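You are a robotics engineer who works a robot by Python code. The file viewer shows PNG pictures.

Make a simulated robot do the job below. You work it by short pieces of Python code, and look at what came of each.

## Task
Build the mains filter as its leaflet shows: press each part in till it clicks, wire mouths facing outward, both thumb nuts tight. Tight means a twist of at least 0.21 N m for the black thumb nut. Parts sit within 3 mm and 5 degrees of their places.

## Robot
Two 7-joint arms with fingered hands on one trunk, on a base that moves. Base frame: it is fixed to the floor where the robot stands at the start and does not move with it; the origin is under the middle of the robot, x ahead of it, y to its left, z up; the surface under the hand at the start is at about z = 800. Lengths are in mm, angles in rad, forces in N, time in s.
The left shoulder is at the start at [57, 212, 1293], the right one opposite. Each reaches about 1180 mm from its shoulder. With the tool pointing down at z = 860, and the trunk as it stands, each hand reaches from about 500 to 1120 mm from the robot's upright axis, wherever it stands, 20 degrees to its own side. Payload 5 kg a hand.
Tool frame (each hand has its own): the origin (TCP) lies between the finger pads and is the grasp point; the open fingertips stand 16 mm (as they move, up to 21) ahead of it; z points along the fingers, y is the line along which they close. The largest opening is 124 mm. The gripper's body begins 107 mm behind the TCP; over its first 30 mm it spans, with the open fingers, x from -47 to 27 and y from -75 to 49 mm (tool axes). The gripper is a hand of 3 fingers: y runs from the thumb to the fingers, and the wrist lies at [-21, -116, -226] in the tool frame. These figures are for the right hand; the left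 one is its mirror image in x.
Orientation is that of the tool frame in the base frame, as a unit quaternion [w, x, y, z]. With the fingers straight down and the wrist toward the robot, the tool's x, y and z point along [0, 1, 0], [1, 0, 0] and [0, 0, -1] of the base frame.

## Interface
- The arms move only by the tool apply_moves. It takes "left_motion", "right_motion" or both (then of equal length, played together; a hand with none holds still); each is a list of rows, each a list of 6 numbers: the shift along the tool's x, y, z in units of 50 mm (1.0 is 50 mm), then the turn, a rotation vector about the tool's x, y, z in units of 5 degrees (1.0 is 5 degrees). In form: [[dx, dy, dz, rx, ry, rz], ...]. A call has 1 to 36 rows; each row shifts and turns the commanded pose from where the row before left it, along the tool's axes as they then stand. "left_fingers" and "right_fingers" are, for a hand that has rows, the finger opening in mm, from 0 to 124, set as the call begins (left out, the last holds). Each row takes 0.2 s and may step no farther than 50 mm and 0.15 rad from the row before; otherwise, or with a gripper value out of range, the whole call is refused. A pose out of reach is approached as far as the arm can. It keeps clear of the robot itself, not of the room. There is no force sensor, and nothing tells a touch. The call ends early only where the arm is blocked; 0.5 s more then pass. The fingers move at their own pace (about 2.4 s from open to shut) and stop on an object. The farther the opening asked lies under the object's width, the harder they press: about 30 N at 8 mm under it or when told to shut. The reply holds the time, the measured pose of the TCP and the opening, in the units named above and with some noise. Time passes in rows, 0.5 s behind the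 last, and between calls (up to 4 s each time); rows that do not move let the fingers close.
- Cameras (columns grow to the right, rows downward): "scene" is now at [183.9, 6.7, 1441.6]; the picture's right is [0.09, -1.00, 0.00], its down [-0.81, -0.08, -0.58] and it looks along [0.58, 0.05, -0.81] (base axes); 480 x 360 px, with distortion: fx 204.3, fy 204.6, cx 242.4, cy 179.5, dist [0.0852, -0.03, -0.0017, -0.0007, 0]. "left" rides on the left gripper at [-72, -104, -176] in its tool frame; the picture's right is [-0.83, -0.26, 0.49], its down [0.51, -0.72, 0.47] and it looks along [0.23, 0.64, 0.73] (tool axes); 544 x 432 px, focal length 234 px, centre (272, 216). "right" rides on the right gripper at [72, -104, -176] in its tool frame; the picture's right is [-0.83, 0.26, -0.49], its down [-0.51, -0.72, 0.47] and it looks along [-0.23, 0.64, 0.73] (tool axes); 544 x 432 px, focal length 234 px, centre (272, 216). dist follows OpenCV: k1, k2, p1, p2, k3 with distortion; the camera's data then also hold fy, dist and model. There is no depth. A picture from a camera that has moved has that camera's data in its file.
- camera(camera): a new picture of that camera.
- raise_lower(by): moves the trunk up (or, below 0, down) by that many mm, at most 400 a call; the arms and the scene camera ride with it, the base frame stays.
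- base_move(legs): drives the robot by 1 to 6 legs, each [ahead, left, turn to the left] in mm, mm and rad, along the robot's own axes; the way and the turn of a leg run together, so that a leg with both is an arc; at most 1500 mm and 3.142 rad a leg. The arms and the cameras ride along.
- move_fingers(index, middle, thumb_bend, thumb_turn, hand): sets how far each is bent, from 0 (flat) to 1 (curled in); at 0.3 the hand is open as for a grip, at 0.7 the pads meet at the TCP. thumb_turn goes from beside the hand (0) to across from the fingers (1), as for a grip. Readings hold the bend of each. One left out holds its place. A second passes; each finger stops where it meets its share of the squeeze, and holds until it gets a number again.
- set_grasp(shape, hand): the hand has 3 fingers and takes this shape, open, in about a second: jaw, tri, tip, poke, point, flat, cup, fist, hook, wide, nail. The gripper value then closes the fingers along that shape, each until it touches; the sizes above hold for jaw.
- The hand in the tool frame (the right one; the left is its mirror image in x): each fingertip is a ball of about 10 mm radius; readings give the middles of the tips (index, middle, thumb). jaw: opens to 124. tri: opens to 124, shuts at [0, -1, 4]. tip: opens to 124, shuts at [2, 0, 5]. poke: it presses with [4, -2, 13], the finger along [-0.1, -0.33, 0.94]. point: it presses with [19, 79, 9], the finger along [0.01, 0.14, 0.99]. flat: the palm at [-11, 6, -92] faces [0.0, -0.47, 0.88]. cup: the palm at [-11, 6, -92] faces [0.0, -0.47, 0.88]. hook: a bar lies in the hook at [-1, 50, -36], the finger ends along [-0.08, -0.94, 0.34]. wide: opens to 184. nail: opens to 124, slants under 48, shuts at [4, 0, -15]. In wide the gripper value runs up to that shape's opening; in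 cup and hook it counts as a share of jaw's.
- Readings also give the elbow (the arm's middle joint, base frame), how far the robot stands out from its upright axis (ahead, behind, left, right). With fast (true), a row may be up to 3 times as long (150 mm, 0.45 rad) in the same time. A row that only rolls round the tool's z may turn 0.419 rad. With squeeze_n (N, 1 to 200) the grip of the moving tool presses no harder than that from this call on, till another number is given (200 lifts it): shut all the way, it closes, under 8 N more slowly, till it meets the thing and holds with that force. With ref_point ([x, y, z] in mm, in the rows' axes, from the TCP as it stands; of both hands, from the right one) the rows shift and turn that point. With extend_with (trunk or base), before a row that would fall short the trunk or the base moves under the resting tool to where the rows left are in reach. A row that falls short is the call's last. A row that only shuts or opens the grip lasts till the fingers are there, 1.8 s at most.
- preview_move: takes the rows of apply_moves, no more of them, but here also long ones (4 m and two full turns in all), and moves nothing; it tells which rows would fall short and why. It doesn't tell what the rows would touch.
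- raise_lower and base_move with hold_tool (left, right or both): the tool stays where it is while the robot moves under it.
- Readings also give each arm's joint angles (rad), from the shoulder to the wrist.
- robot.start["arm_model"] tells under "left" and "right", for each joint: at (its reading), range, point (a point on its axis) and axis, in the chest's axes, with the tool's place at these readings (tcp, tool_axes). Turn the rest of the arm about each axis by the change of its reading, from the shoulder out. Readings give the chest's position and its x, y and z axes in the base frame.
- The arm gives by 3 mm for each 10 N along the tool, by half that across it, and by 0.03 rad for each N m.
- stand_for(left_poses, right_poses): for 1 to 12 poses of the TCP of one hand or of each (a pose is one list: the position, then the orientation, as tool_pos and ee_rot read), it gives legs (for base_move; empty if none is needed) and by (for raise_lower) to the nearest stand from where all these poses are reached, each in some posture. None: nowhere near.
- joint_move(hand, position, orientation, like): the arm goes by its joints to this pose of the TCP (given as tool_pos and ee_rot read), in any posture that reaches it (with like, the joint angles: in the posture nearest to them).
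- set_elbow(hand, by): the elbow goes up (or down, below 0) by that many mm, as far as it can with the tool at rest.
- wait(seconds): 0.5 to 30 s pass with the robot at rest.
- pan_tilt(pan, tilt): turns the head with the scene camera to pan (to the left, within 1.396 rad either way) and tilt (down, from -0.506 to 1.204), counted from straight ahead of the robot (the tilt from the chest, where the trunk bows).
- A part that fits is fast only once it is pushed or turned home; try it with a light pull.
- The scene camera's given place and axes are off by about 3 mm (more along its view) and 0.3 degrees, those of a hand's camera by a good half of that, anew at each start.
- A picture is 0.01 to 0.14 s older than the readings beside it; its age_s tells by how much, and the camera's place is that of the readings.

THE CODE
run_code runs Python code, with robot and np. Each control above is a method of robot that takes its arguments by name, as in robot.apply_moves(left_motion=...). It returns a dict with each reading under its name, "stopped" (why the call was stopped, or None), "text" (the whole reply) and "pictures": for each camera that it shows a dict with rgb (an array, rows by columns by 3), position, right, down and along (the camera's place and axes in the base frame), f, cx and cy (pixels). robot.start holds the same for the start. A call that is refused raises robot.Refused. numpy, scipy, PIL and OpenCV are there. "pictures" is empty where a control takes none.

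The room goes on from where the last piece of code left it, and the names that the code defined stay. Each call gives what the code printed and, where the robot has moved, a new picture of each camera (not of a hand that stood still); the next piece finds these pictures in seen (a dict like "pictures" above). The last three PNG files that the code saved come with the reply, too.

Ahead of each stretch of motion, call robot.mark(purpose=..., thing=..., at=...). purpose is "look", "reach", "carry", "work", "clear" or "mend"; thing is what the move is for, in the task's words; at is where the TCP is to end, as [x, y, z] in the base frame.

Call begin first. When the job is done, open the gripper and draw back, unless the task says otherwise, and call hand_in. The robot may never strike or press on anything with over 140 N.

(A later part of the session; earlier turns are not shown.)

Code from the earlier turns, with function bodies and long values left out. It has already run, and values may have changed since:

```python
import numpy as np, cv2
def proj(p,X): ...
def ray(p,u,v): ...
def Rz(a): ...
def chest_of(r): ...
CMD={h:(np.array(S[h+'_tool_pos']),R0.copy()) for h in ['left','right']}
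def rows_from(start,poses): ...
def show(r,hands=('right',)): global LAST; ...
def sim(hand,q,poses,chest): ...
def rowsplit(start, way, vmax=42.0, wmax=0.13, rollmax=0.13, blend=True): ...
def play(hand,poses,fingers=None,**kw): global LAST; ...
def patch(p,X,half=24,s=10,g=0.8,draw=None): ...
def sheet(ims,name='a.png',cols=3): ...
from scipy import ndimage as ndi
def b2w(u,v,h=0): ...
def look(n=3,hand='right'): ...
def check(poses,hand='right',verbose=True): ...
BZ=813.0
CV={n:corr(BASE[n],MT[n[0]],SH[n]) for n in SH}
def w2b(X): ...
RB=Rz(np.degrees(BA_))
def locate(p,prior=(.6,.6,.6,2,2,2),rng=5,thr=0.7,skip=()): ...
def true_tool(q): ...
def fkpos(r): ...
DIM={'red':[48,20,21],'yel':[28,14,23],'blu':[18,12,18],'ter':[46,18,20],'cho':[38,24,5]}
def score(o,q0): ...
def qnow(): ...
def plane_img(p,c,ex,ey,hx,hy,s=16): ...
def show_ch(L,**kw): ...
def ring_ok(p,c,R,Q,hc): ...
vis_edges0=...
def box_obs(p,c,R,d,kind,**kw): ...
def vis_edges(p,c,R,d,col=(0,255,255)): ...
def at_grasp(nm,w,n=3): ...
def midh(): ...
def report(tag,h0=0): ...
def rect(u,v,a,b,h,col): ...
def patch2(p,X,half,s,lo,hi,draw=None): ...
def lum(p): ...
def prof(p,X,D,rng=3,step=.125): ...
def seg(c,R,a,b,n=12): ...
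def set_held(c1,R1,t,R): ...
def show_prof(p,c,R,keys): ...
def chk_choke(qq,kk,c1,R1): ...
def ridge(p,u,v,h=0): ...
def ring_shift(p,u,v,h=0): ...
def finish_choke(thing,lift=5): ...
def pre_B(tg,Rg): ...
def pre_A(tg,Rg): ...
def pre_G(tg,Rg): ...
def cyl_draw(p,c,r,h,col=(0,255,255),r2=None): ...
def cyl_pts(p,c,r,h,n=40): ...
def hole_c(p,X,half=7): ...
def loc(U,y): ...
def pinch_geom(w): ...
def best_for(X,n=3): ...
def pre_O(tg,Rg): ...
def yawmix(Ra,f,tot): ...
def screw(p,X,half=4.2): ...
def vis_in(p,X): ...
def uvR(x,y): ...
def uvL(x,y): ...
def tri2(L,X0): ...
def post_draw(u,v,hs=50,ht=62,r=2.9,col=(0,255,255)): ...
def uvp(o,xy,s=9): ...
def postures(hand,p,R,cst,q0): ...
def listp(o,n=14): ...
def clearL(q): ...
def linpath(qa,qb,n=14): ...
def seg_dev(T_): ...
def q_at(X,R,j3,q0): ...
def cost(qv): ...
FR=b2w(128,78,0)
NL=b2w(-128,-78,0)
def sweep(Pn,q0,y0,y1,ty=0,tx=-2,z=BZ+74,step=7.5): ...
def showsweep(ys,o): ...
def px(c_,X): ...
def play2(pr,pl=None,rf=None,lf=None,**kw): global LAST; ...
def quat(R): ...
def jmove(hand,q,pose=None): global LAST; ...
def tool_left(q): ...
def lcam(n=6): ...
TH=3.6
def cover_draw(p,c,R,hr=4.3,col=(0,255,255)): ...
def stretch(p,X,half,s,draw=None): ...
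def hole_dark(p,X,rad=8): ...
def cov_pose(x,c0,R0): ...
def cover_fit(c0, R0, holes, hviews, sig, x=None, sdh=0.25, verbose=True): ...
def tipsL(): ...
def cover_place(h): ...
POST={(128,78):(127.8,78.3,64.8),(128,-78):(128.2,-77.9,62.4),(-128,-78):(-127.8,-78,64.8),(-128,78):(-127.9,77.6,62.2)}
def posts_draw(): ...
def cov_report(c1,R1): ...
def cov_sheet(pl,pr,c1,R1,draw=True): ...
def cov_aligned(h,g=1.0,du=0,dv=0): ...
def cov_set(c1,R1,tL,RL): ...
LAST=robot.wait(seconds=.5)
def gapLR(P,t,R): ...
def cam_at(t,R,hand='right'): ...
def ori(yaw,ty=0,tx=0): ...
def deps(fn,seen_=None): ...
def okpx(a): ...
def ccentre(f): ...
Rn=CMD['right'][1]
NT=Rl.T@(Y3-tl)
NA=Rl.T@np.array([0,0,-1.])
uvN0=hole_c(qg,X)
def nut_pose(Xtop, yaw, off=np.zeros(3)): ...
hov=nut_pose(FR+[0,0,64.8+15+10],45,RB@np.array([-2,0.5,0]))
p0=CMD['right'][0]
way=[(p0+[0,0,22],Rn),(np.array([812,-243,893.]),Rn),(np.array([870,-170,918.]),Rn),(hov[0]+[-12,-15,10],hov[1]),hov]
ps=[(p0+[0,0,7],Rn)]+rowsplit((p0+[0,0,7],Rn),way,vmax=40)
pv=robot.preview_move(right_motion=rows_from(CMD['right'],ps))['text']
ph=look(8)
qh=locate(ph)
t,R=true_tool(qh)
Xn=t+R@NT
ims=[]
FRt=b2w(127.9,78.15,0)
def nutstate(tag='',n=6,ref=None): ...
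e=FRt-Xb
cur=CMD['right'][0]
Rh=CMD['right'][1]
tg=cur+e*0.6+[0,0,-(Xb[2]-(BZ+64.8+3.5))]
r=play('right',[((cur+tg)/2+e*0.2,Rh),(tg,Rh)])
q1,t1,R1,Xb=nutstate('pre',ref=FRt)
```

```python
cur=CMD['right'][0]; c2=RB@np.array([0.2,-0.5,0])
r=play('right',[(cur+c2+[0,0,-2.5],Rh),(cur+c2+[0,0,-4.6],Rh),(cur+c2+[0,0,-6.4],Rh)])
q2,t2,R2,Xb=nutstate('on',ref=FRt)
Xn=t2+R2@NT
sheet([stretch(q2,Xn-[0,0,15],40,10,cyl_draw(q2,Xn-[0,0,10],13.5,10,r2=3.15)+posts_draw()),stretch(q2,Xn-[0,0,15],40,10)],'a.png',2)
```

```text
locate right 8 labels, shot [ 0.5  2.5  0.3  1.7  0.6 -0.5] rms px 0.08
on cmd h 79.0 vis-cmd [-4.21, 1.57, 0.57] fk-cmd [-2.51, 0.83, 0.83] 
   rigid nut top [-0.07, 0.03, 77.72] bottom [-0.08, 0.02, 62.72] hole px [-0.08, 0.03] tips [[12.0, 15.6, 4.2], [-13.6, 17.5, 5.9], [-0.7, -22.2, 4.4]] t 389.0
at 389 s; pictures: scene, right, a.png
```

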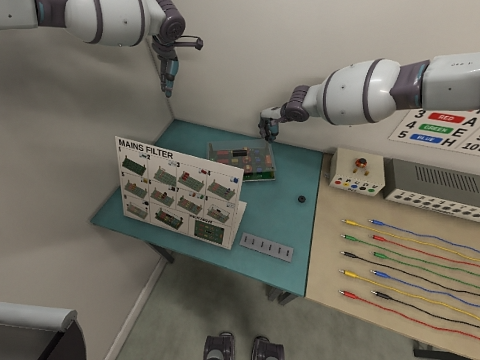

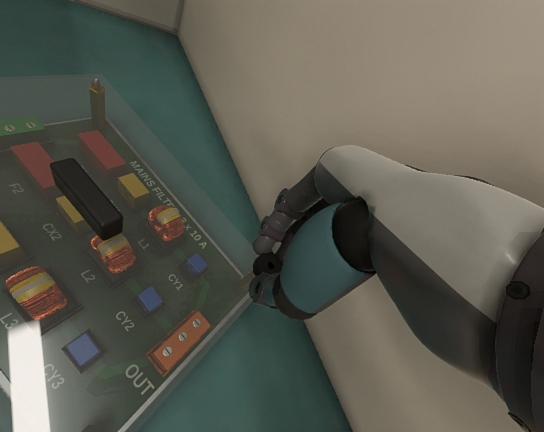

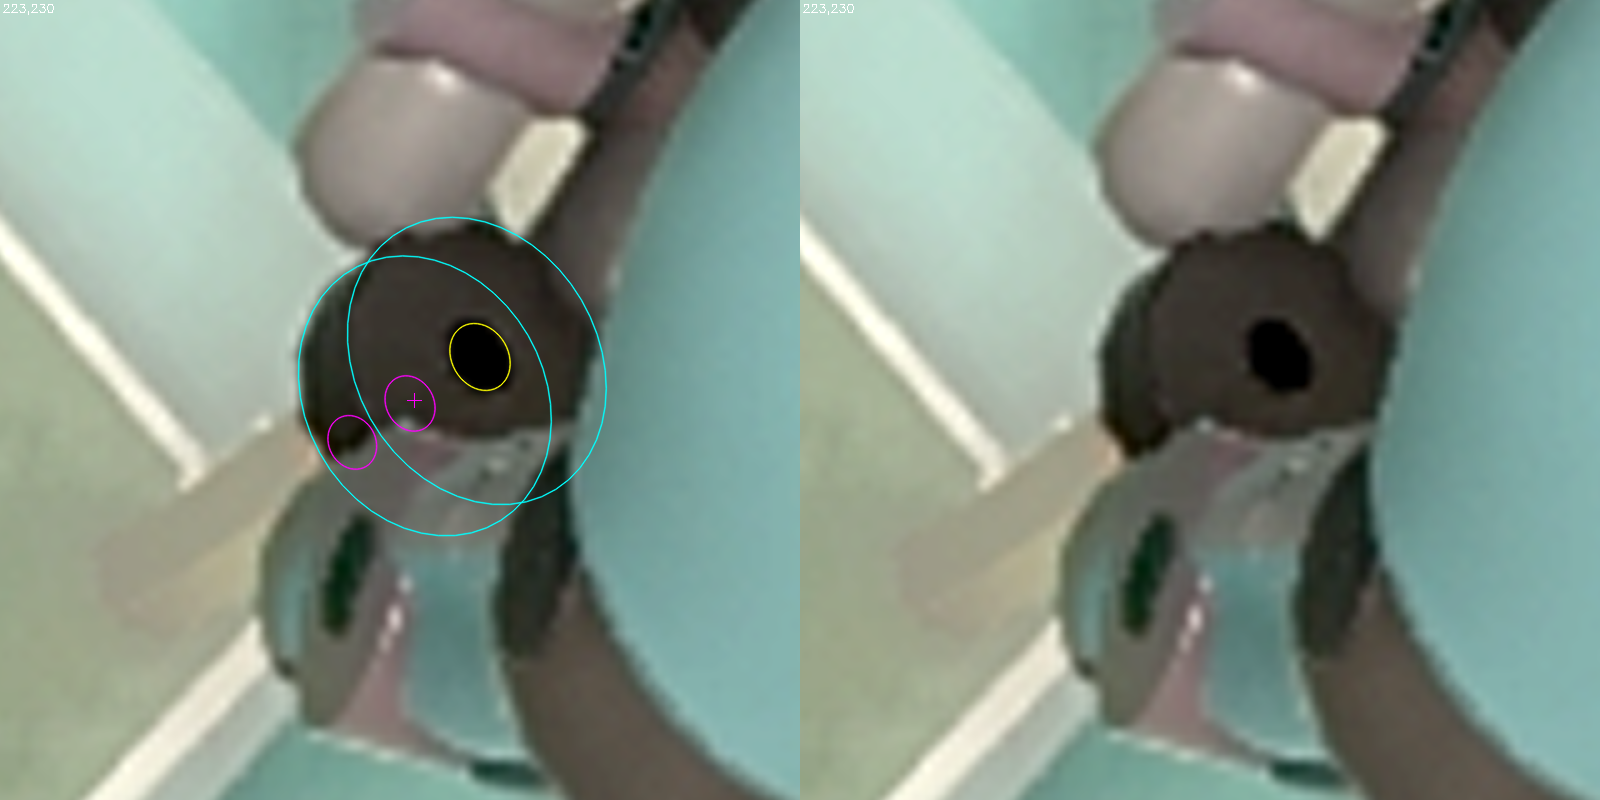

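```python
cur=CMD['right'][0]
r=play('right',[(cur+[0,0,-1.6],Rh),(cur+[0,0,-3.2],Rh)])
q2,t2,R2,Xb=nutstate('on2',ref=FRt)
Xn=t2+R2@NT
sheet([stretch(q2,Xn-[0,0,15],40,10,cyl_draw(q2,Xn-[0,0,10],13.5,10,r2=3.15)+posts_draw()),stretch(q2,Xn-[0,0,15],40,10)],'a.png',2)
```

```text
locate right 8 labels, shot [-0.1  2.8  0.1  1.4  1.3 -0.1] rms px 0.09
on2 cmd h 75.8 vis-cmd [-4.25, 1.71, 1.5] fk-cmd [-3.43, 2.19, 2.89] 
   rigid nut top [-0.11, 0.17, 75.45] bottom [-0.12, 0.17, 60.45] hole px [-0.02, -0.08] tips [[12.0, 15.6, 4.2], [-13.6, 17.5, 5.9], [1.0, -23.0, 4.2]] t 389.4
at 389 s; pictures: scene, a.png
```

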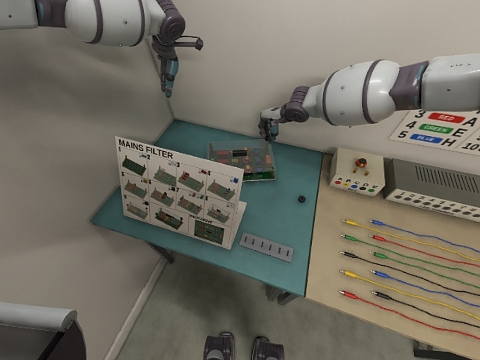

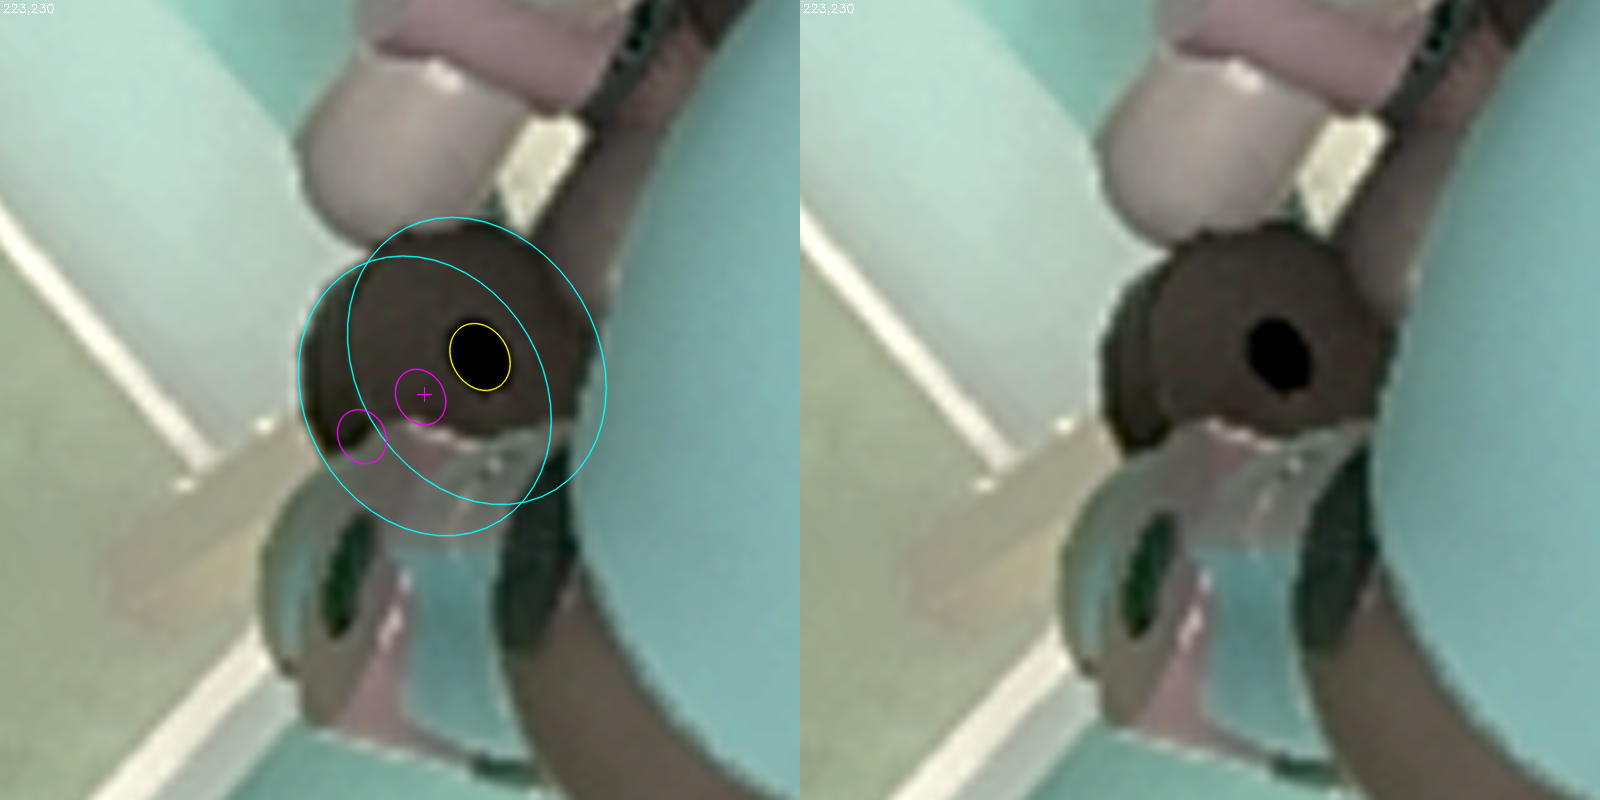

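```python
def refresh():
    global LAST
    r=robot.camera(camera='right'); 
    if 'right_joint angles' in r: LAST=r
    return r
r=refresh(); print(r['text'][:600])
q2,t2,R2,Xb=nutstate('on2',ref=FRt)
```

```text
taken
locate right 8 labels, shot [-0.1  2.8  0.1  1.4  1.3 -0.1] rms px 0.09
on2 cmd h 75.8 vis-cmd [-4.25, 1.71, 1.5] fk-cmd [-3.43, 2.19, 2.89] 
   rigid nut top [-0.11, 0.17, 75.45] bottom [-0.12, 0.17, 60.45] hole px [-0.04, -0.08] tips [[12.0, 15.6, 4.2], [-13.6, 17.5, 5.9], [1.0, -23.0, 4.2]] t 389.4
at 389 s; pictures: none, as the robot has not moved
```

```python
print(LAST['text']); print(LAST['stopped']); print(CMD['right'][0])
```

```text
clock: 389.4
left_tool_pos: [910.7, 340.0, 1058.8]
left_ee_rot: [-0.201, 0.468, 0.86, -0.009]
left_finger_gap: 32.3
left_shape: jaw
left_bend: [0.59, 0.59, 0.6, 1.0]
left_fingertips: [[-9.0, 27.6, 4.8], [16.1, 25.8, 5.4], [0.6, -27.4, 3.9]]
left_joint angles: [2.023, 0.609, -2.164, 1.241, 1.346, -1.223, 0.963]
left_elbow: [472.0, 345.4, 1436.0]
right_tool_pos: [956.8, -61.9, 890.8]
right_ee_rot: [0.002, 0.383, 0.924, 0.009]
right_finger_gap: 16.0
right_shape: tri
right_bend: [0.65, 0.65, 0.64, 1.0]
right_fingertips: [[12.0, 15.6, 4.2], [-13.6, 17.5, 5.9], [1.0, -23.0, 4.2]]
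right_joint angles: [1.789, 0.461, -2.138, 1.408, 1.175, -0.429, 0.74]
right_elbow: [691.4, -487.7, 1342.0]
right joints allow a turn about the tool's z of: [2.793, 0.0]
trunk travel left (down, up): [-542.0, 21.0]
robot x, y, heading: [154.8, -193.9, 0.21]
stands out: [931.0, 260.0, 556.0, 495.0]
chest position: [158.9, -192.8, 1363.4]
chest axes: [[0.9567, 0.2032, -0.2083], [-0.2077, 0.9782, 0.0], [0.2038, 0.0433, 0.9781]]
head pan, tilt: [0.093, 0.949]
None
[957.4 -64.4 888.8]
at 389 s; pictures: none, as the robot has not moved
```

```python
def cmd_nut(): t,R=CMD['right']; return t+R@NT
def yaw_now(): R=CMD['right'][1]; return np.degrees(np.arctan2(R[1,1],R[0,1]))
def arc(dyaw,dX=(0,0,0),step=8.3):
    t,R=CMD['right']; c=t+R@NT; n=int(np.ceil(abs(dyaw)/step+0.8)); sp=np.ones(n); sp[0]=.6; sp[-1]=.6; s=np.cumsum(sp)/sp.sum()
    return [(c+np.array(dX)*f-Rz(dyaw*f)@R@NT,Rz(dyaw*f)@R) for f in s]
print(yaw_now())
ps=arc(-115); o=sim('right',qnow(),ps,chest_of(LAST)); print([(round(a[0][0]),a[0][1]) for a in o],o[-1][2].round(2).tolist())
robot.mark(purpose='work',thing='black thumb nut (first): screw it down',at=CMD['right'][0].tolist())
ps=arc(-55,RB@np.array([0.5,-0.3,-1.2])); pv=robot.preview_move(right_motion=rows_from(CMD['right'],ps))['text']; print(pv[:60]); assert 'every row is in reach' in pv
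r=play('right',ps,squeeze_n=14); print(r['stopped'],r['right_joint angles'])
q3,t3,R3,Xb=nutstate('half',ref=FRt); Xn=t3+R3@NT
sheet([stretch(q3,Xn-[0,0,15],40,10,cyl_draw(q3,Xn-[0,0,10],13.5,10,r2=3.15)+posts_draw()),stretch(q3,Xn-[0,0,15],40,10)],'a.png',2)
```

```text
45.00000000000001
[(24, 12), (23, 12), (22, 12), (21, 16), (19, 16), (19, 16), (19, 16), (20, 16), (22, 16), (24, 16), (27, 16), (30, 16), (34, 16), (37, 13), (27, 13)] [1.57, 0.12, -1.79, 1.0, 1.06, -1.73, 2.38]
every row is in reach
right fingertips at the last pose, as 
None [1.665, 0.367, -1.946, 1.428, 0.803, -1.182, 1.77]
locate right 5 labels, shot [-0.2  3.6  0.8  1.   0.5 -0.5] rms px 0.07
half cmd h 74.6 vis-cmd [-4.82, 1.44, 1.3] fk-cmd [-3.66, 0.73, 2.64] 
   rigid nut top [-0.17, -0.4, 74.05] bottom [-0.15, -0.45, 59.05] hole px [0.4, -0.98] tips [[12.7, 15.9, 5.1], [-13.0, 16.2, 3.8], [0.8, -20.7, 3.8]] t 391.5
at 391 s; pictures: scene, right, a.png
```

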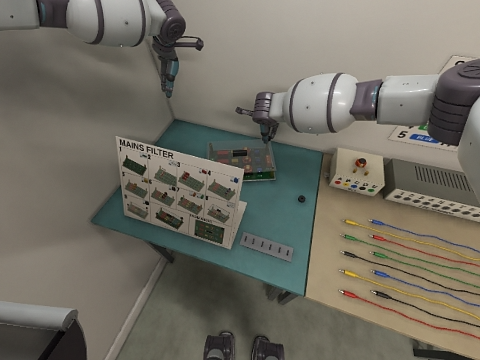

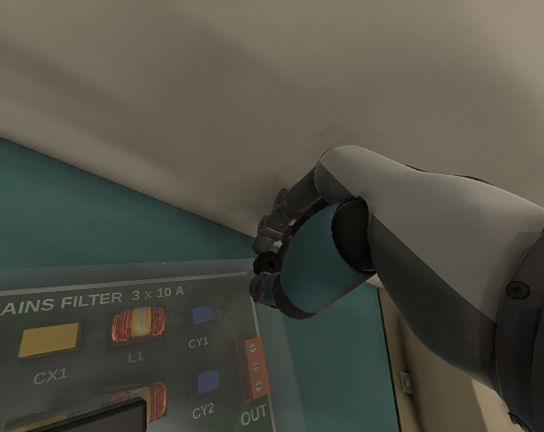

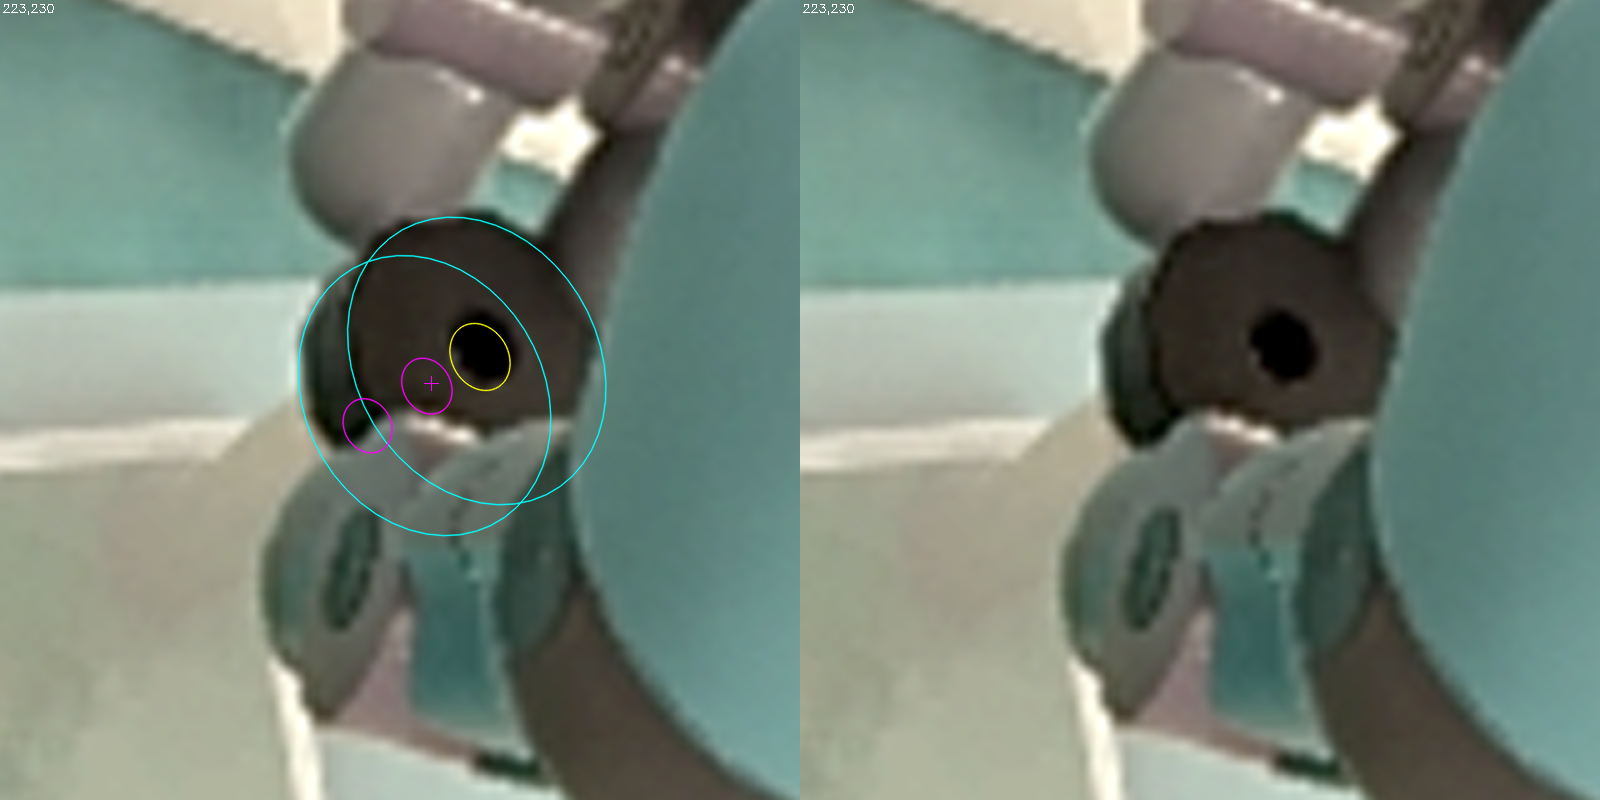

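```python
def nut_h(q,ref,h0=75):
    uv=hole_c(q,ref+[0,0,h0]); d=ray(q,*uv); d=d/np.linalg.norm(d); o=q['position']-ref
    s=-(o[:2]@d[:2])/(d[:2]@d[:2]); P=o+s*d; n=np.array([-d[1],d[0]])/np.linalg.norm(d[:2])
    return round(P[2],2),round(P[:2]@n,2)
for k,q_ in (('on2',q2),('half',q3)): print(k,nut_h(q_,FRt))
CV['fr_a']=q2; CV['fr_b']=q3
def topview(q,ref,h,s=14,hw=18):
    im=plane_img(q,ref+[0,0,h],np.array([0,-1.,0]),np.array([1.,0,0]),hw,hw,s); lo,hi=np.percentile(im,1),np.percentile(im,60); return (np.clip((im-lo)/(hi-lo+20),0,1)**.8*255).astype(np.uint8)
sheet([topview(q2,FRt,75.4),topview(q3,FRt,75)],'a.png',2)
```

```text
on2 (np.float64(75.67), np.float64(0.21))
half (np.float64(74.92), np.float64(0.24))
at 391 s; pictures: a.png
```

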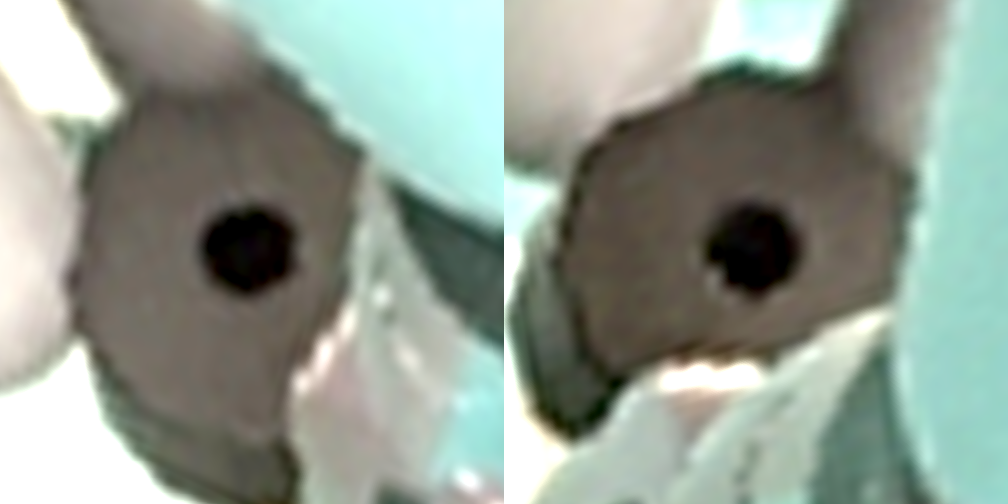

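```python
ps=arc(-58,RB@np.array([0.0,0.3,-0.7])); print(check(ps)); pv=robot.preview_move(right_motion=rows_from(CMD['right'],ps))['text']; assert 'every row is in reach' in pv, pv
r=play('right',ps); print(r['stopped'],r['right_joint angles'])
q4,t4,R4,Xb=nutstate('end1',ref=FRt); Xn=t4+R4@NT; print(nut_h(q4,FRt),yaw_now()); CV['fr_c']=q4
sheet([stretch(q4,Xn-[0,0,15],40,10,cyl_draw(q4,Xn-[0,0,10],13.5,10,r2=3.15)+posts_draw()),stretch(q4,Xn-[0,0,15],40,10)],'a.png',2)
```

```text
clear min 20 at row 0/8 sphere 16; joint margin 0.29; end q [1.56, 0.13, -1.8, 1.01, 1.04, -1.72, 2.36] elbow [ 682. -324. 1252.]
20.14500496594121
None [1.567, 0.119, -1.798, 1.005, 1.049, -1.717, 2.361]
locate right 2 labels, shot [ 0.2  3.5 -0.   0.3 -0.1  0.6] rms px 0.13
end1 cmd h 73.9 vis-cmd [-4.15, 2.36, 1.14] fk-cmd [-2.55, 1.76, 2.38] 
   rigid nut top [0.49, 0.82, 73.19] bottom [0.5, 0.8, 58.19] hole px [0.82, 0.23] tips [[11.3, 14.4, 5.2], [-13.0, 16.2, 3.8], [-0.6, -22.4, 4.2]] t 393.6
(np.float64(74.0), np.float64(0.38)) -67.99999999999999
at 394 s; pictures: scene, right, a.png
```

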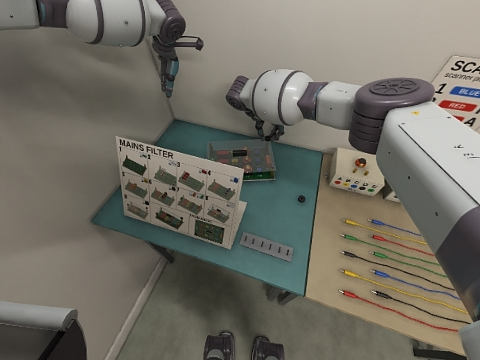

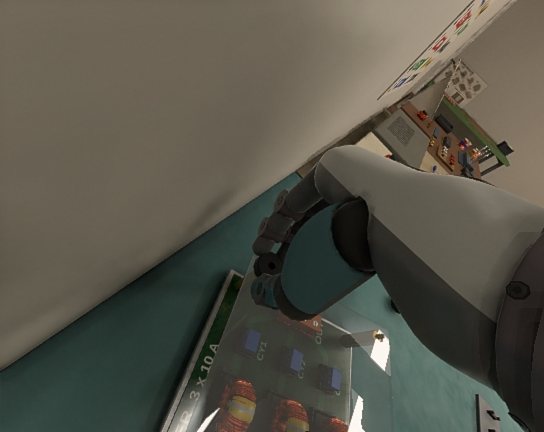

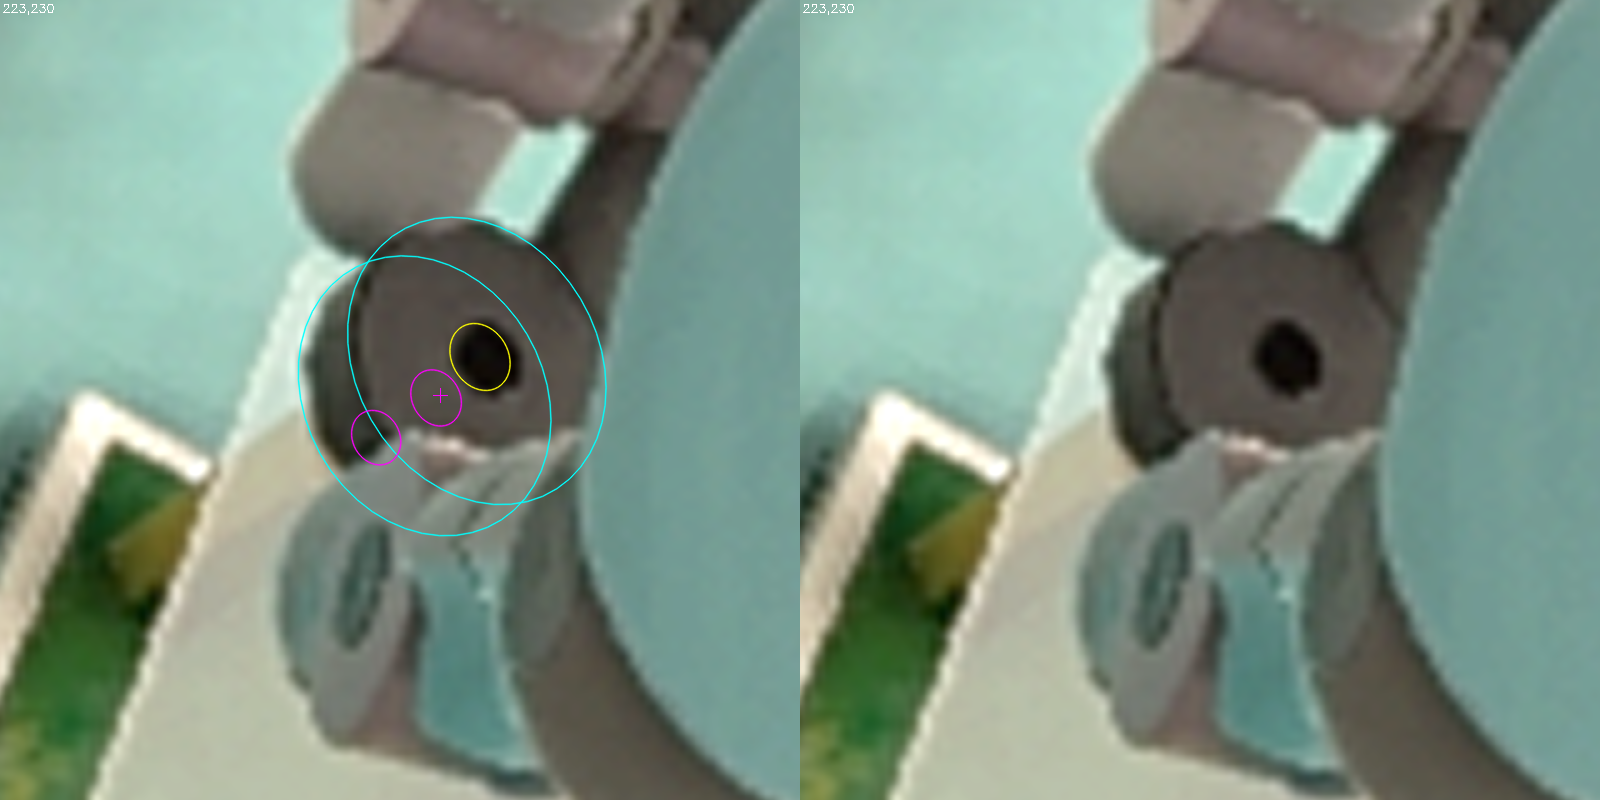

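```python
def back(dyaw,dX,w=33):
    ps=[CMD['right']]+arc(dyaw,dX)
    o=sim('right',qnow(),ps,chest_of(LAST)); print('clear',round(min(a[0][0] for a in o)),'end q',o[-1][2].round(2).tolist())
    pv=robot.preview_move(right_motion=rows_from(CMD['right'],ps))['text']; assert 'every row is in reach' in pv, pv
    r=play('right',ps,fingers=w); print(r['stopped'],r['right_joint angles'],r['right_finger_gap']); return r
back(113,RB@np.array([-0.5,0,1.3]))
q5,t5,R5,Xb=nutstate('open2',ref=FRt); Xn=t5+R5@NT; hh=nut_h(q5,FRt); print(hh,yaw_now()); CV['fr_d']=q5
Xs=FRt+[0,0,hh[0]]
sheet([stretch(q5,Xs-[0,0,15],40,10,cyl_draw(q5,Xs-[0,0,10],13.5,10,r2=3.15)+posts_draw()),stretch(q5,Xs-[0,0,15],40,10)],'a.png',2)
```

```text
clear 19 end q [1.78, 0.46, -2.14, 1.4, 1.17, -0.43, 0.73]
None [1.784, 0.459, -2.138, 1.405, 1.176, -0.429, 0.733] 34.4
locate right 8 labels, shot [-0.2  2.6  0.1  0.8  1.   1.4] rms px 0.07
open2 cmd h 75.2 vis-cmd [-4.45, 1.19, 0.88] fk-cmd [-2.12, 1.38, 2.47] 
   rigid nut top [-0.32, -0.35, 74.23] bottom [-0.3, -0.35, 59.23] hole px [0.95, -0.27] tips [[12.6, 25.9, 4.6], [-12.9, 26.6, 5.1], [-0.4, -27.7, 3.1]] t 398.5
(np.float64(75.13), np.float64(-0.02)) 45.00000000000003
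at 398 s; pictures: scene, right, a.png
```

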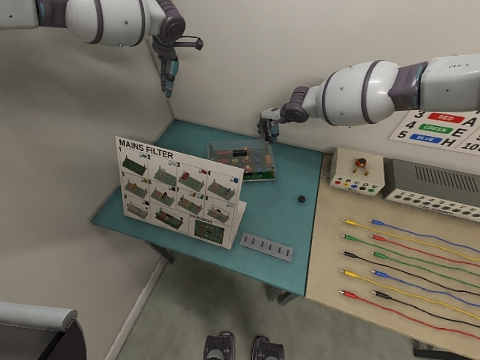

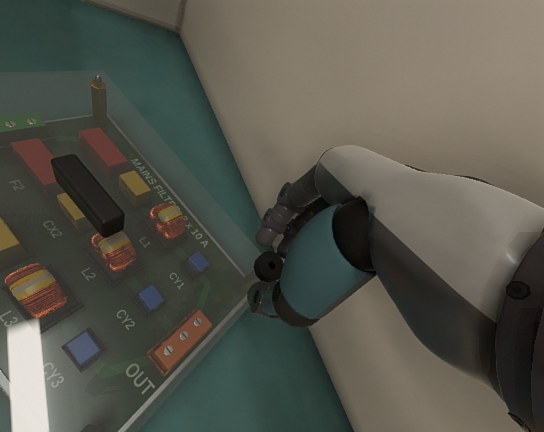

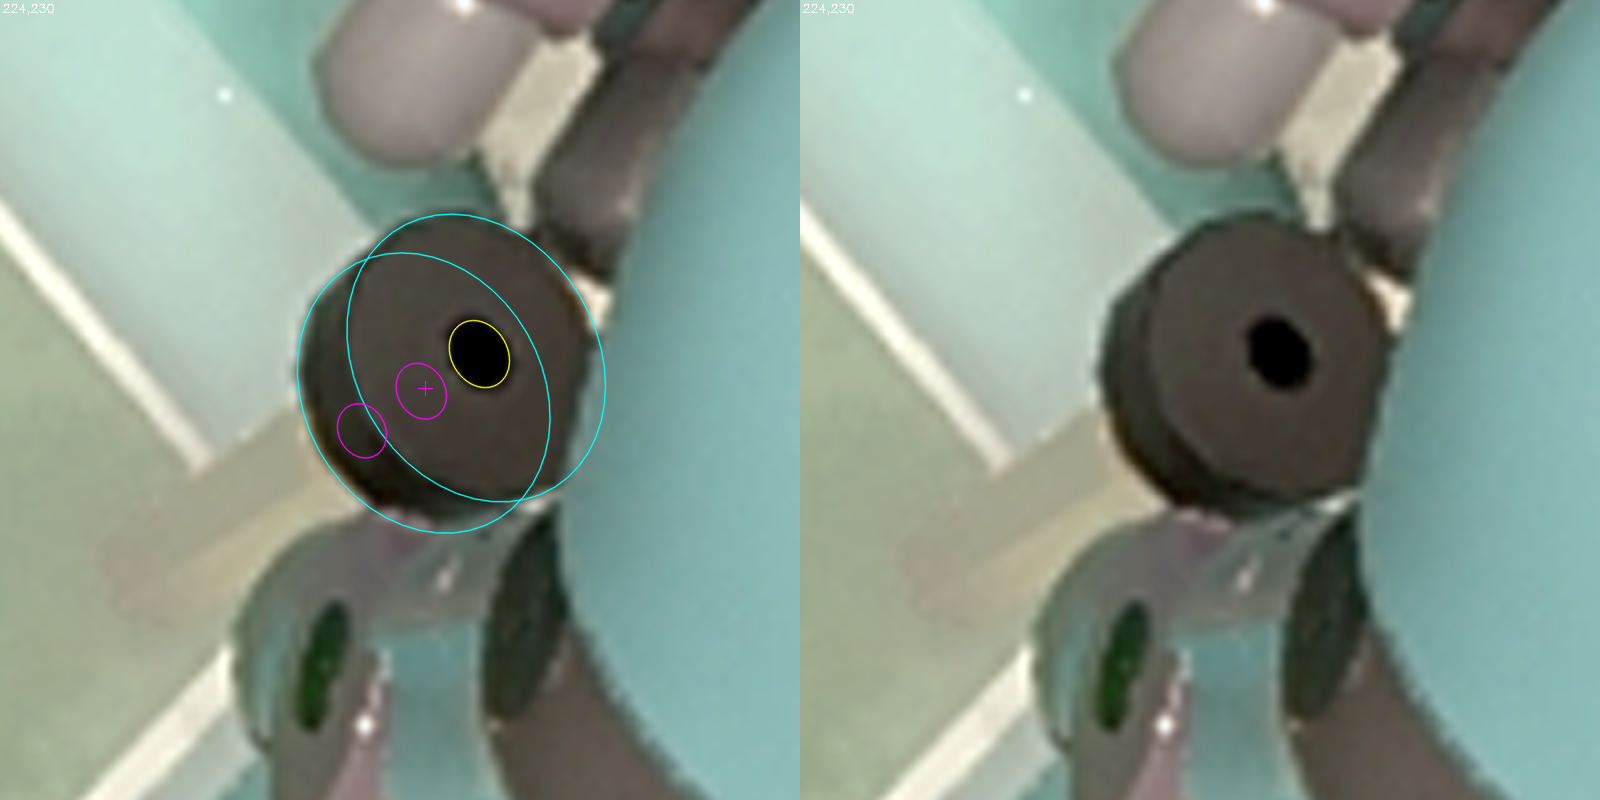

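```python
def stroke(dyaw,dX,sq=14):
    ps=[CMD['right']]+arc(dyaw,dX)
    o=sim('right',qnow(),ps,chest_of(LAST)); print('clear',round(min(a[0][0] for a in o)))
    pv=robot.preview_move(right_motion=rows_from(CMD['right'],ps))['text']; assert 'every row is in reach' in pv, pv
    r=play('right',ps,fingers=0,squeeze_n=sq); print(r['stopped'],r['right_joint angles'],r['right_finger_gap'],r['right_ee_rot'],np.round(quat(CMD['right'][1]),3).tolist()); return r
stroke(-113,RB@np.array([0.4,-0.1,-1.6]))
q6,t6,R6,Xb=nutstate('end2',ref=FRt); print(nut_h(q6,FRt),yaw_now()); CV['fr_e']=q6; Xn=t6+R6@NT
im1=stretch(q6,Xn-[0,0,15],40,10)
back(113,RB@np.array([-0.2,0.3,1.1]))
q7,t7,R7,Xb=nutstate('open3',ref=FRt); hh=nut_h(q7,FRt); print(hh,yaw_now()); CV['fr_f']=q7
Xs=FRt+[0,0,hh[0]]
sheet([im1,stretch(q7,Xs-[0,0,15],40,10)],'a.png',2)
```

```text
clear 19
None [1.566, 0.124, -1.787, 1.012, 1.044, -1.721, 2.358] 19.4 [0.006, 0.982, 0.19, 0.001] [0.009, 0.982, 0.191, 0.002]
locate right 2 labels, shot [-0.5  2.9 -0.1  0.5  0.2  0.7] rms px 0.08
end2 cmd h 73.6 vis-cmd [-4.95, 1.66, 0.91] fk-cmd [-1.67, 1.54, 3.26] 
   rigid nut top [-0.41, 0.02, 72.66] bottom [-0.45, -0.03, 57.66] hole px [0.59, -1.07] tips [[13.3, 17.1, 3.6], [-11.6, 18.1, 4.4], [0.0, -21.1, 3.3]] t 402.7
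(np.float64(73.82), np.float64(0.3)) -67.99999999999999
clear 19 end q [1.77, 0.47, -2.13, 1.41, 1.17, -0.43, 0.73]
None [1.768, 0.464, -2.122, 1.4, 1.173, -0.435, 0.723] 34.2
locate right 8 labels, shot [ 0.6  2.1 -0.5  0.3 -0.   2. ] rms px 0.09
open3 cmd h 74.7 vis-cmd [-3.09, 1.65, -0.1] fk-cmd [-0.89, 1.09, 0.47] 
   rigid nut top [1.25, 0.31, 72.75] bottom [1.27, 0.34, 57.75] hole px [0.04, -1.77] tips [[13.3, 26.0, 3.2], [-11.4, 25.5, 4.4], [0.1, -27.2, 3.0]] t 407.2
(np.float64(74.97), np.float64(0.1)) 45.00000000000003
at 407 s; pictures: scene, a.png
```

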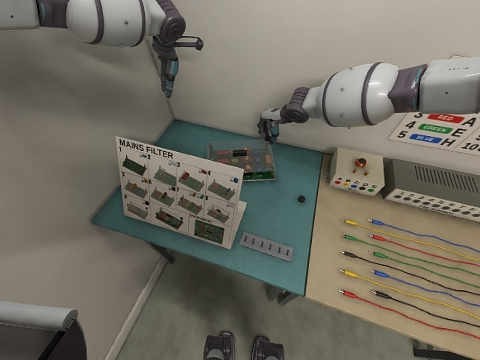

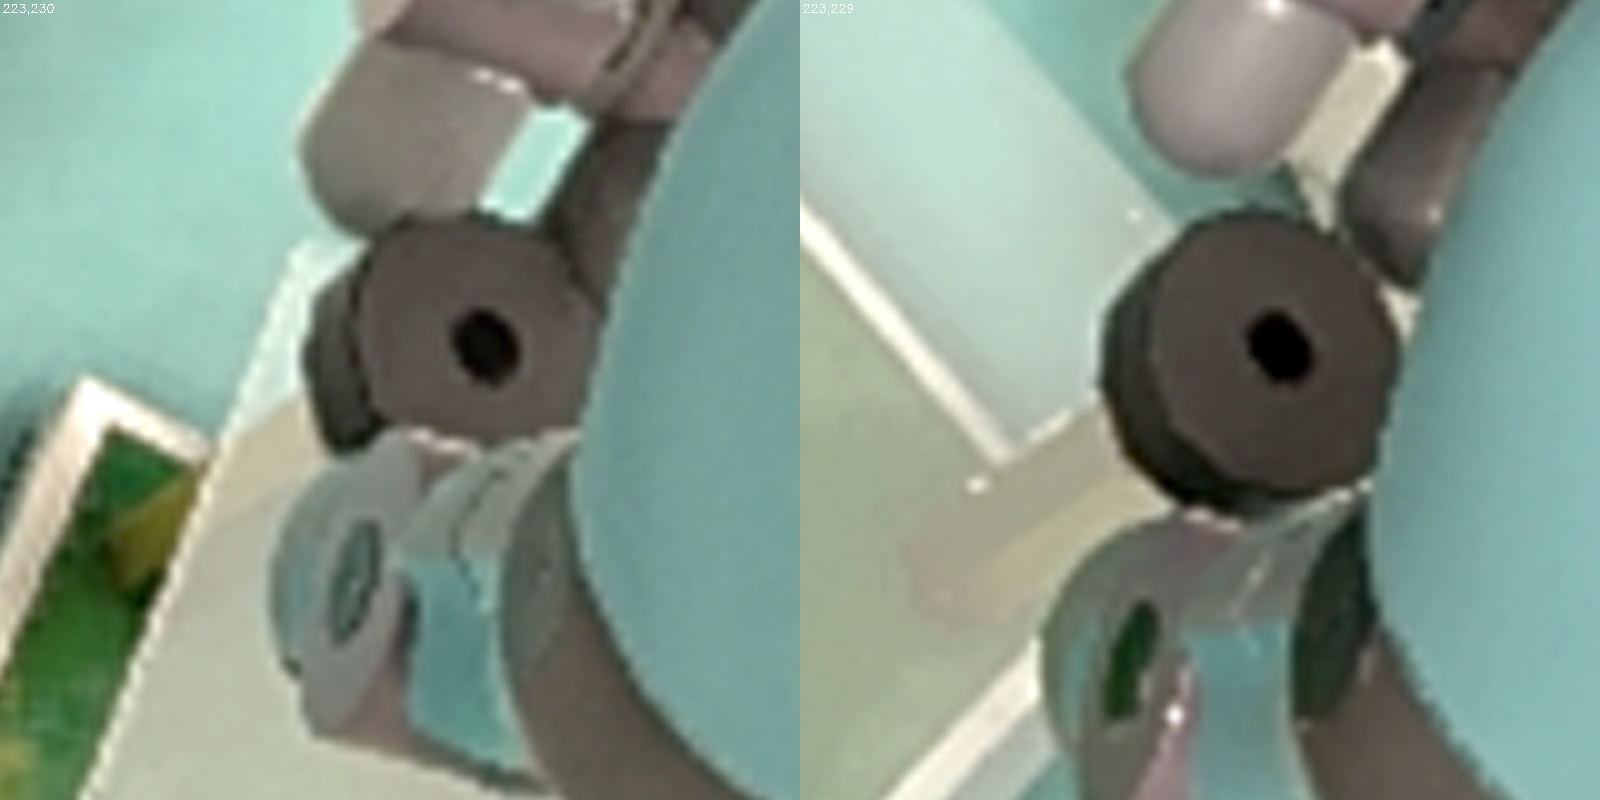

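```python
def rim(q,C,R0_=13.3,hw=1.8,dth=2):
    g=np.asarray(q['rgb'],np.float32).mean(2); th=np.radians(np.arange(0,360,dth)); rs=np.arange(R0_-hw-.6,R0_+hw+.6,0.05)
    Pw=C+np.stack([np.outer(np.cos(th),rs),np.outer(np.sin(th),rs),np.zeros((len(th),len(rs)))],-1)
    uv=proj(q,Pw.reshape(-1,3)).reshape(len(th),len(rs),2); v=ndi.map_coordinates(g,[uv[...,1],uv[...,0]],order=3)
    d=ndi.gaussian_filter1d(v,6,axis=1,order=1)/0.05; d=d[:,12:-12]; rr=rs[12:-12]; i=d.argmax(1)
    return np.degrees(th),rr[i],d.max(1)
def polyr(th,ph): a=np.radians((th-ph)%30-15); return np.cos(np.radians(15))/np.cos(a)
def phase(q,ref,h,verbose=True):
    view=np.degrees(np.arctan2(*(ref-q['position'])[[1,0]])); D=[]
    for hh,c in ((h,view),(h-10,view+180)):
        th,r,s=rim(q,ref+[0,0,hh]); m=(np.abs((th-c+180)%360-180)<85)&(s>12)&(np.abs(r-13.3)<1.4); D.append((th[m],r[m],s[m]))
    best=[]
    for ph in np.arange(0,30,.5):
        e=0;n=0
        for th,r,s in D:
            if len(th)<12: continue
            y=r-13.5*polyr(th,ph); y2=y-np.array([np.median(y[np.abs((th-a+180)%360-180)<=16]) for a in th]); e+=np.minimum(y2**2,0.09).sum(); n+=len(th)
        best.append(e/max(n,1))
    best=np.array(best); i=best.argmin()
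    return i*.5,round(np.sqrt(best[i]),3),round(np.sqrt(best.max()),3),[len(d[0]) for d in D]
for k in ('fr_a','fr_b','fr_c','fr_d','fr_e','fr_f'):
    h=nut_h(CV[k],FRt); print(k,h,phase(CV[k],FRt,h[0]))
def topv(q,ref,h,ph=None,s=20):
    im=plane_img(q,ref+[0,0,h],np.array([1.,0,0]),np.array([0,1.,0]),18,18,s); im=(np.clip(im/150,0,1)**.7*255).astype(np.uint8).copy()
    if ph is not None:
        for a in np.radians(ph+np.arange(12)*30): cv2.circle(im,(int((18+15*np.cos(a))*s),int((18-15*np.sin(a))*s)),3,(255,0,0),-1)
    return im
sheet([topv(CV[k],FRt,nut_h(CV[k],FRt)[0],phase(CV[k],FRt,nut_h(CV[k],FRt)[0])[0]) for k in ('fr_d','fr_f')],'a.png',2)
```

```text
fr_a (np.float64(75.67), np.float64(0.21)) (np.float64(22.0), np.float64(0.15), np.float64(0.222), [39, 42])
fr_b (np.float64(74.92), np.float64(0.24)) (np.float64(5.0), np.float64(0.163), np.float64(0.227), [40, 44])
fr_c (np.float64(74.0), np.float64(0.38)) (np.float64(7.5), np.float64(0.163), np.float64(0.249), [30, 46])
fr_d (np.float64(75.13), np.float64(-0.02)) (np.float64(9.0), np.float64(0.139), np.float64(0.213), [48, 84])
fr_e (np.float64(73.82), np.float64(0.3)) (np.float64(11.5), np.float64(0.154), np.float64(0.228), [28, 46])
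fr_f (np.float64(74.97), np.float64(0.1)) (np.float64(13.0), np.float64(0.142), np.float64(0.199), [62, 81])
at 407 s; pictures: a.png
```

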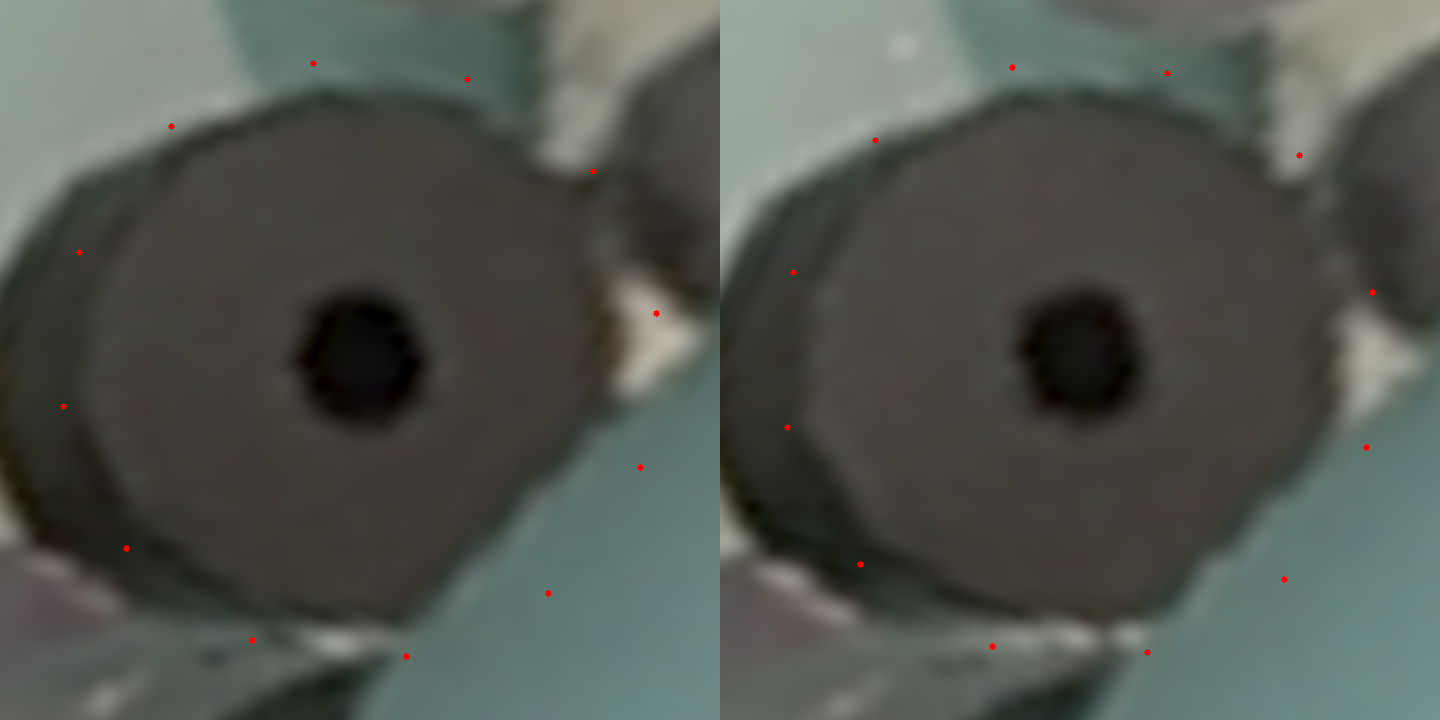

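```python
c1=b2w(0,0,51.8); R1=RB
def D(p): return cover_draw(p,c1,R1)+posts_draw()
qa=CV['fr_f']; qb=CV['fr_e']; qc=CV['fr_b']
ims=[stretch(qa,b2w(-128,78,50),26,12,D(qa)),stretch(qa,b2w(-128,78,50),26,12),patch(qa,c1+[0,0,15],52,6,.55,vis_edges0(qa,c1+[0,0,TH],R1,DIM['han'])),
     stretch(qb,b2w(128,-78,50),26,12,D(qb)),stretch(qb,b2w(128,-78,50),26,12),stretch(qb,b2w(128,78,50),52,6,D(qb))]
sheet(ims,'a.png',3)
```

```text
at 407 s; pictures: a.png
```

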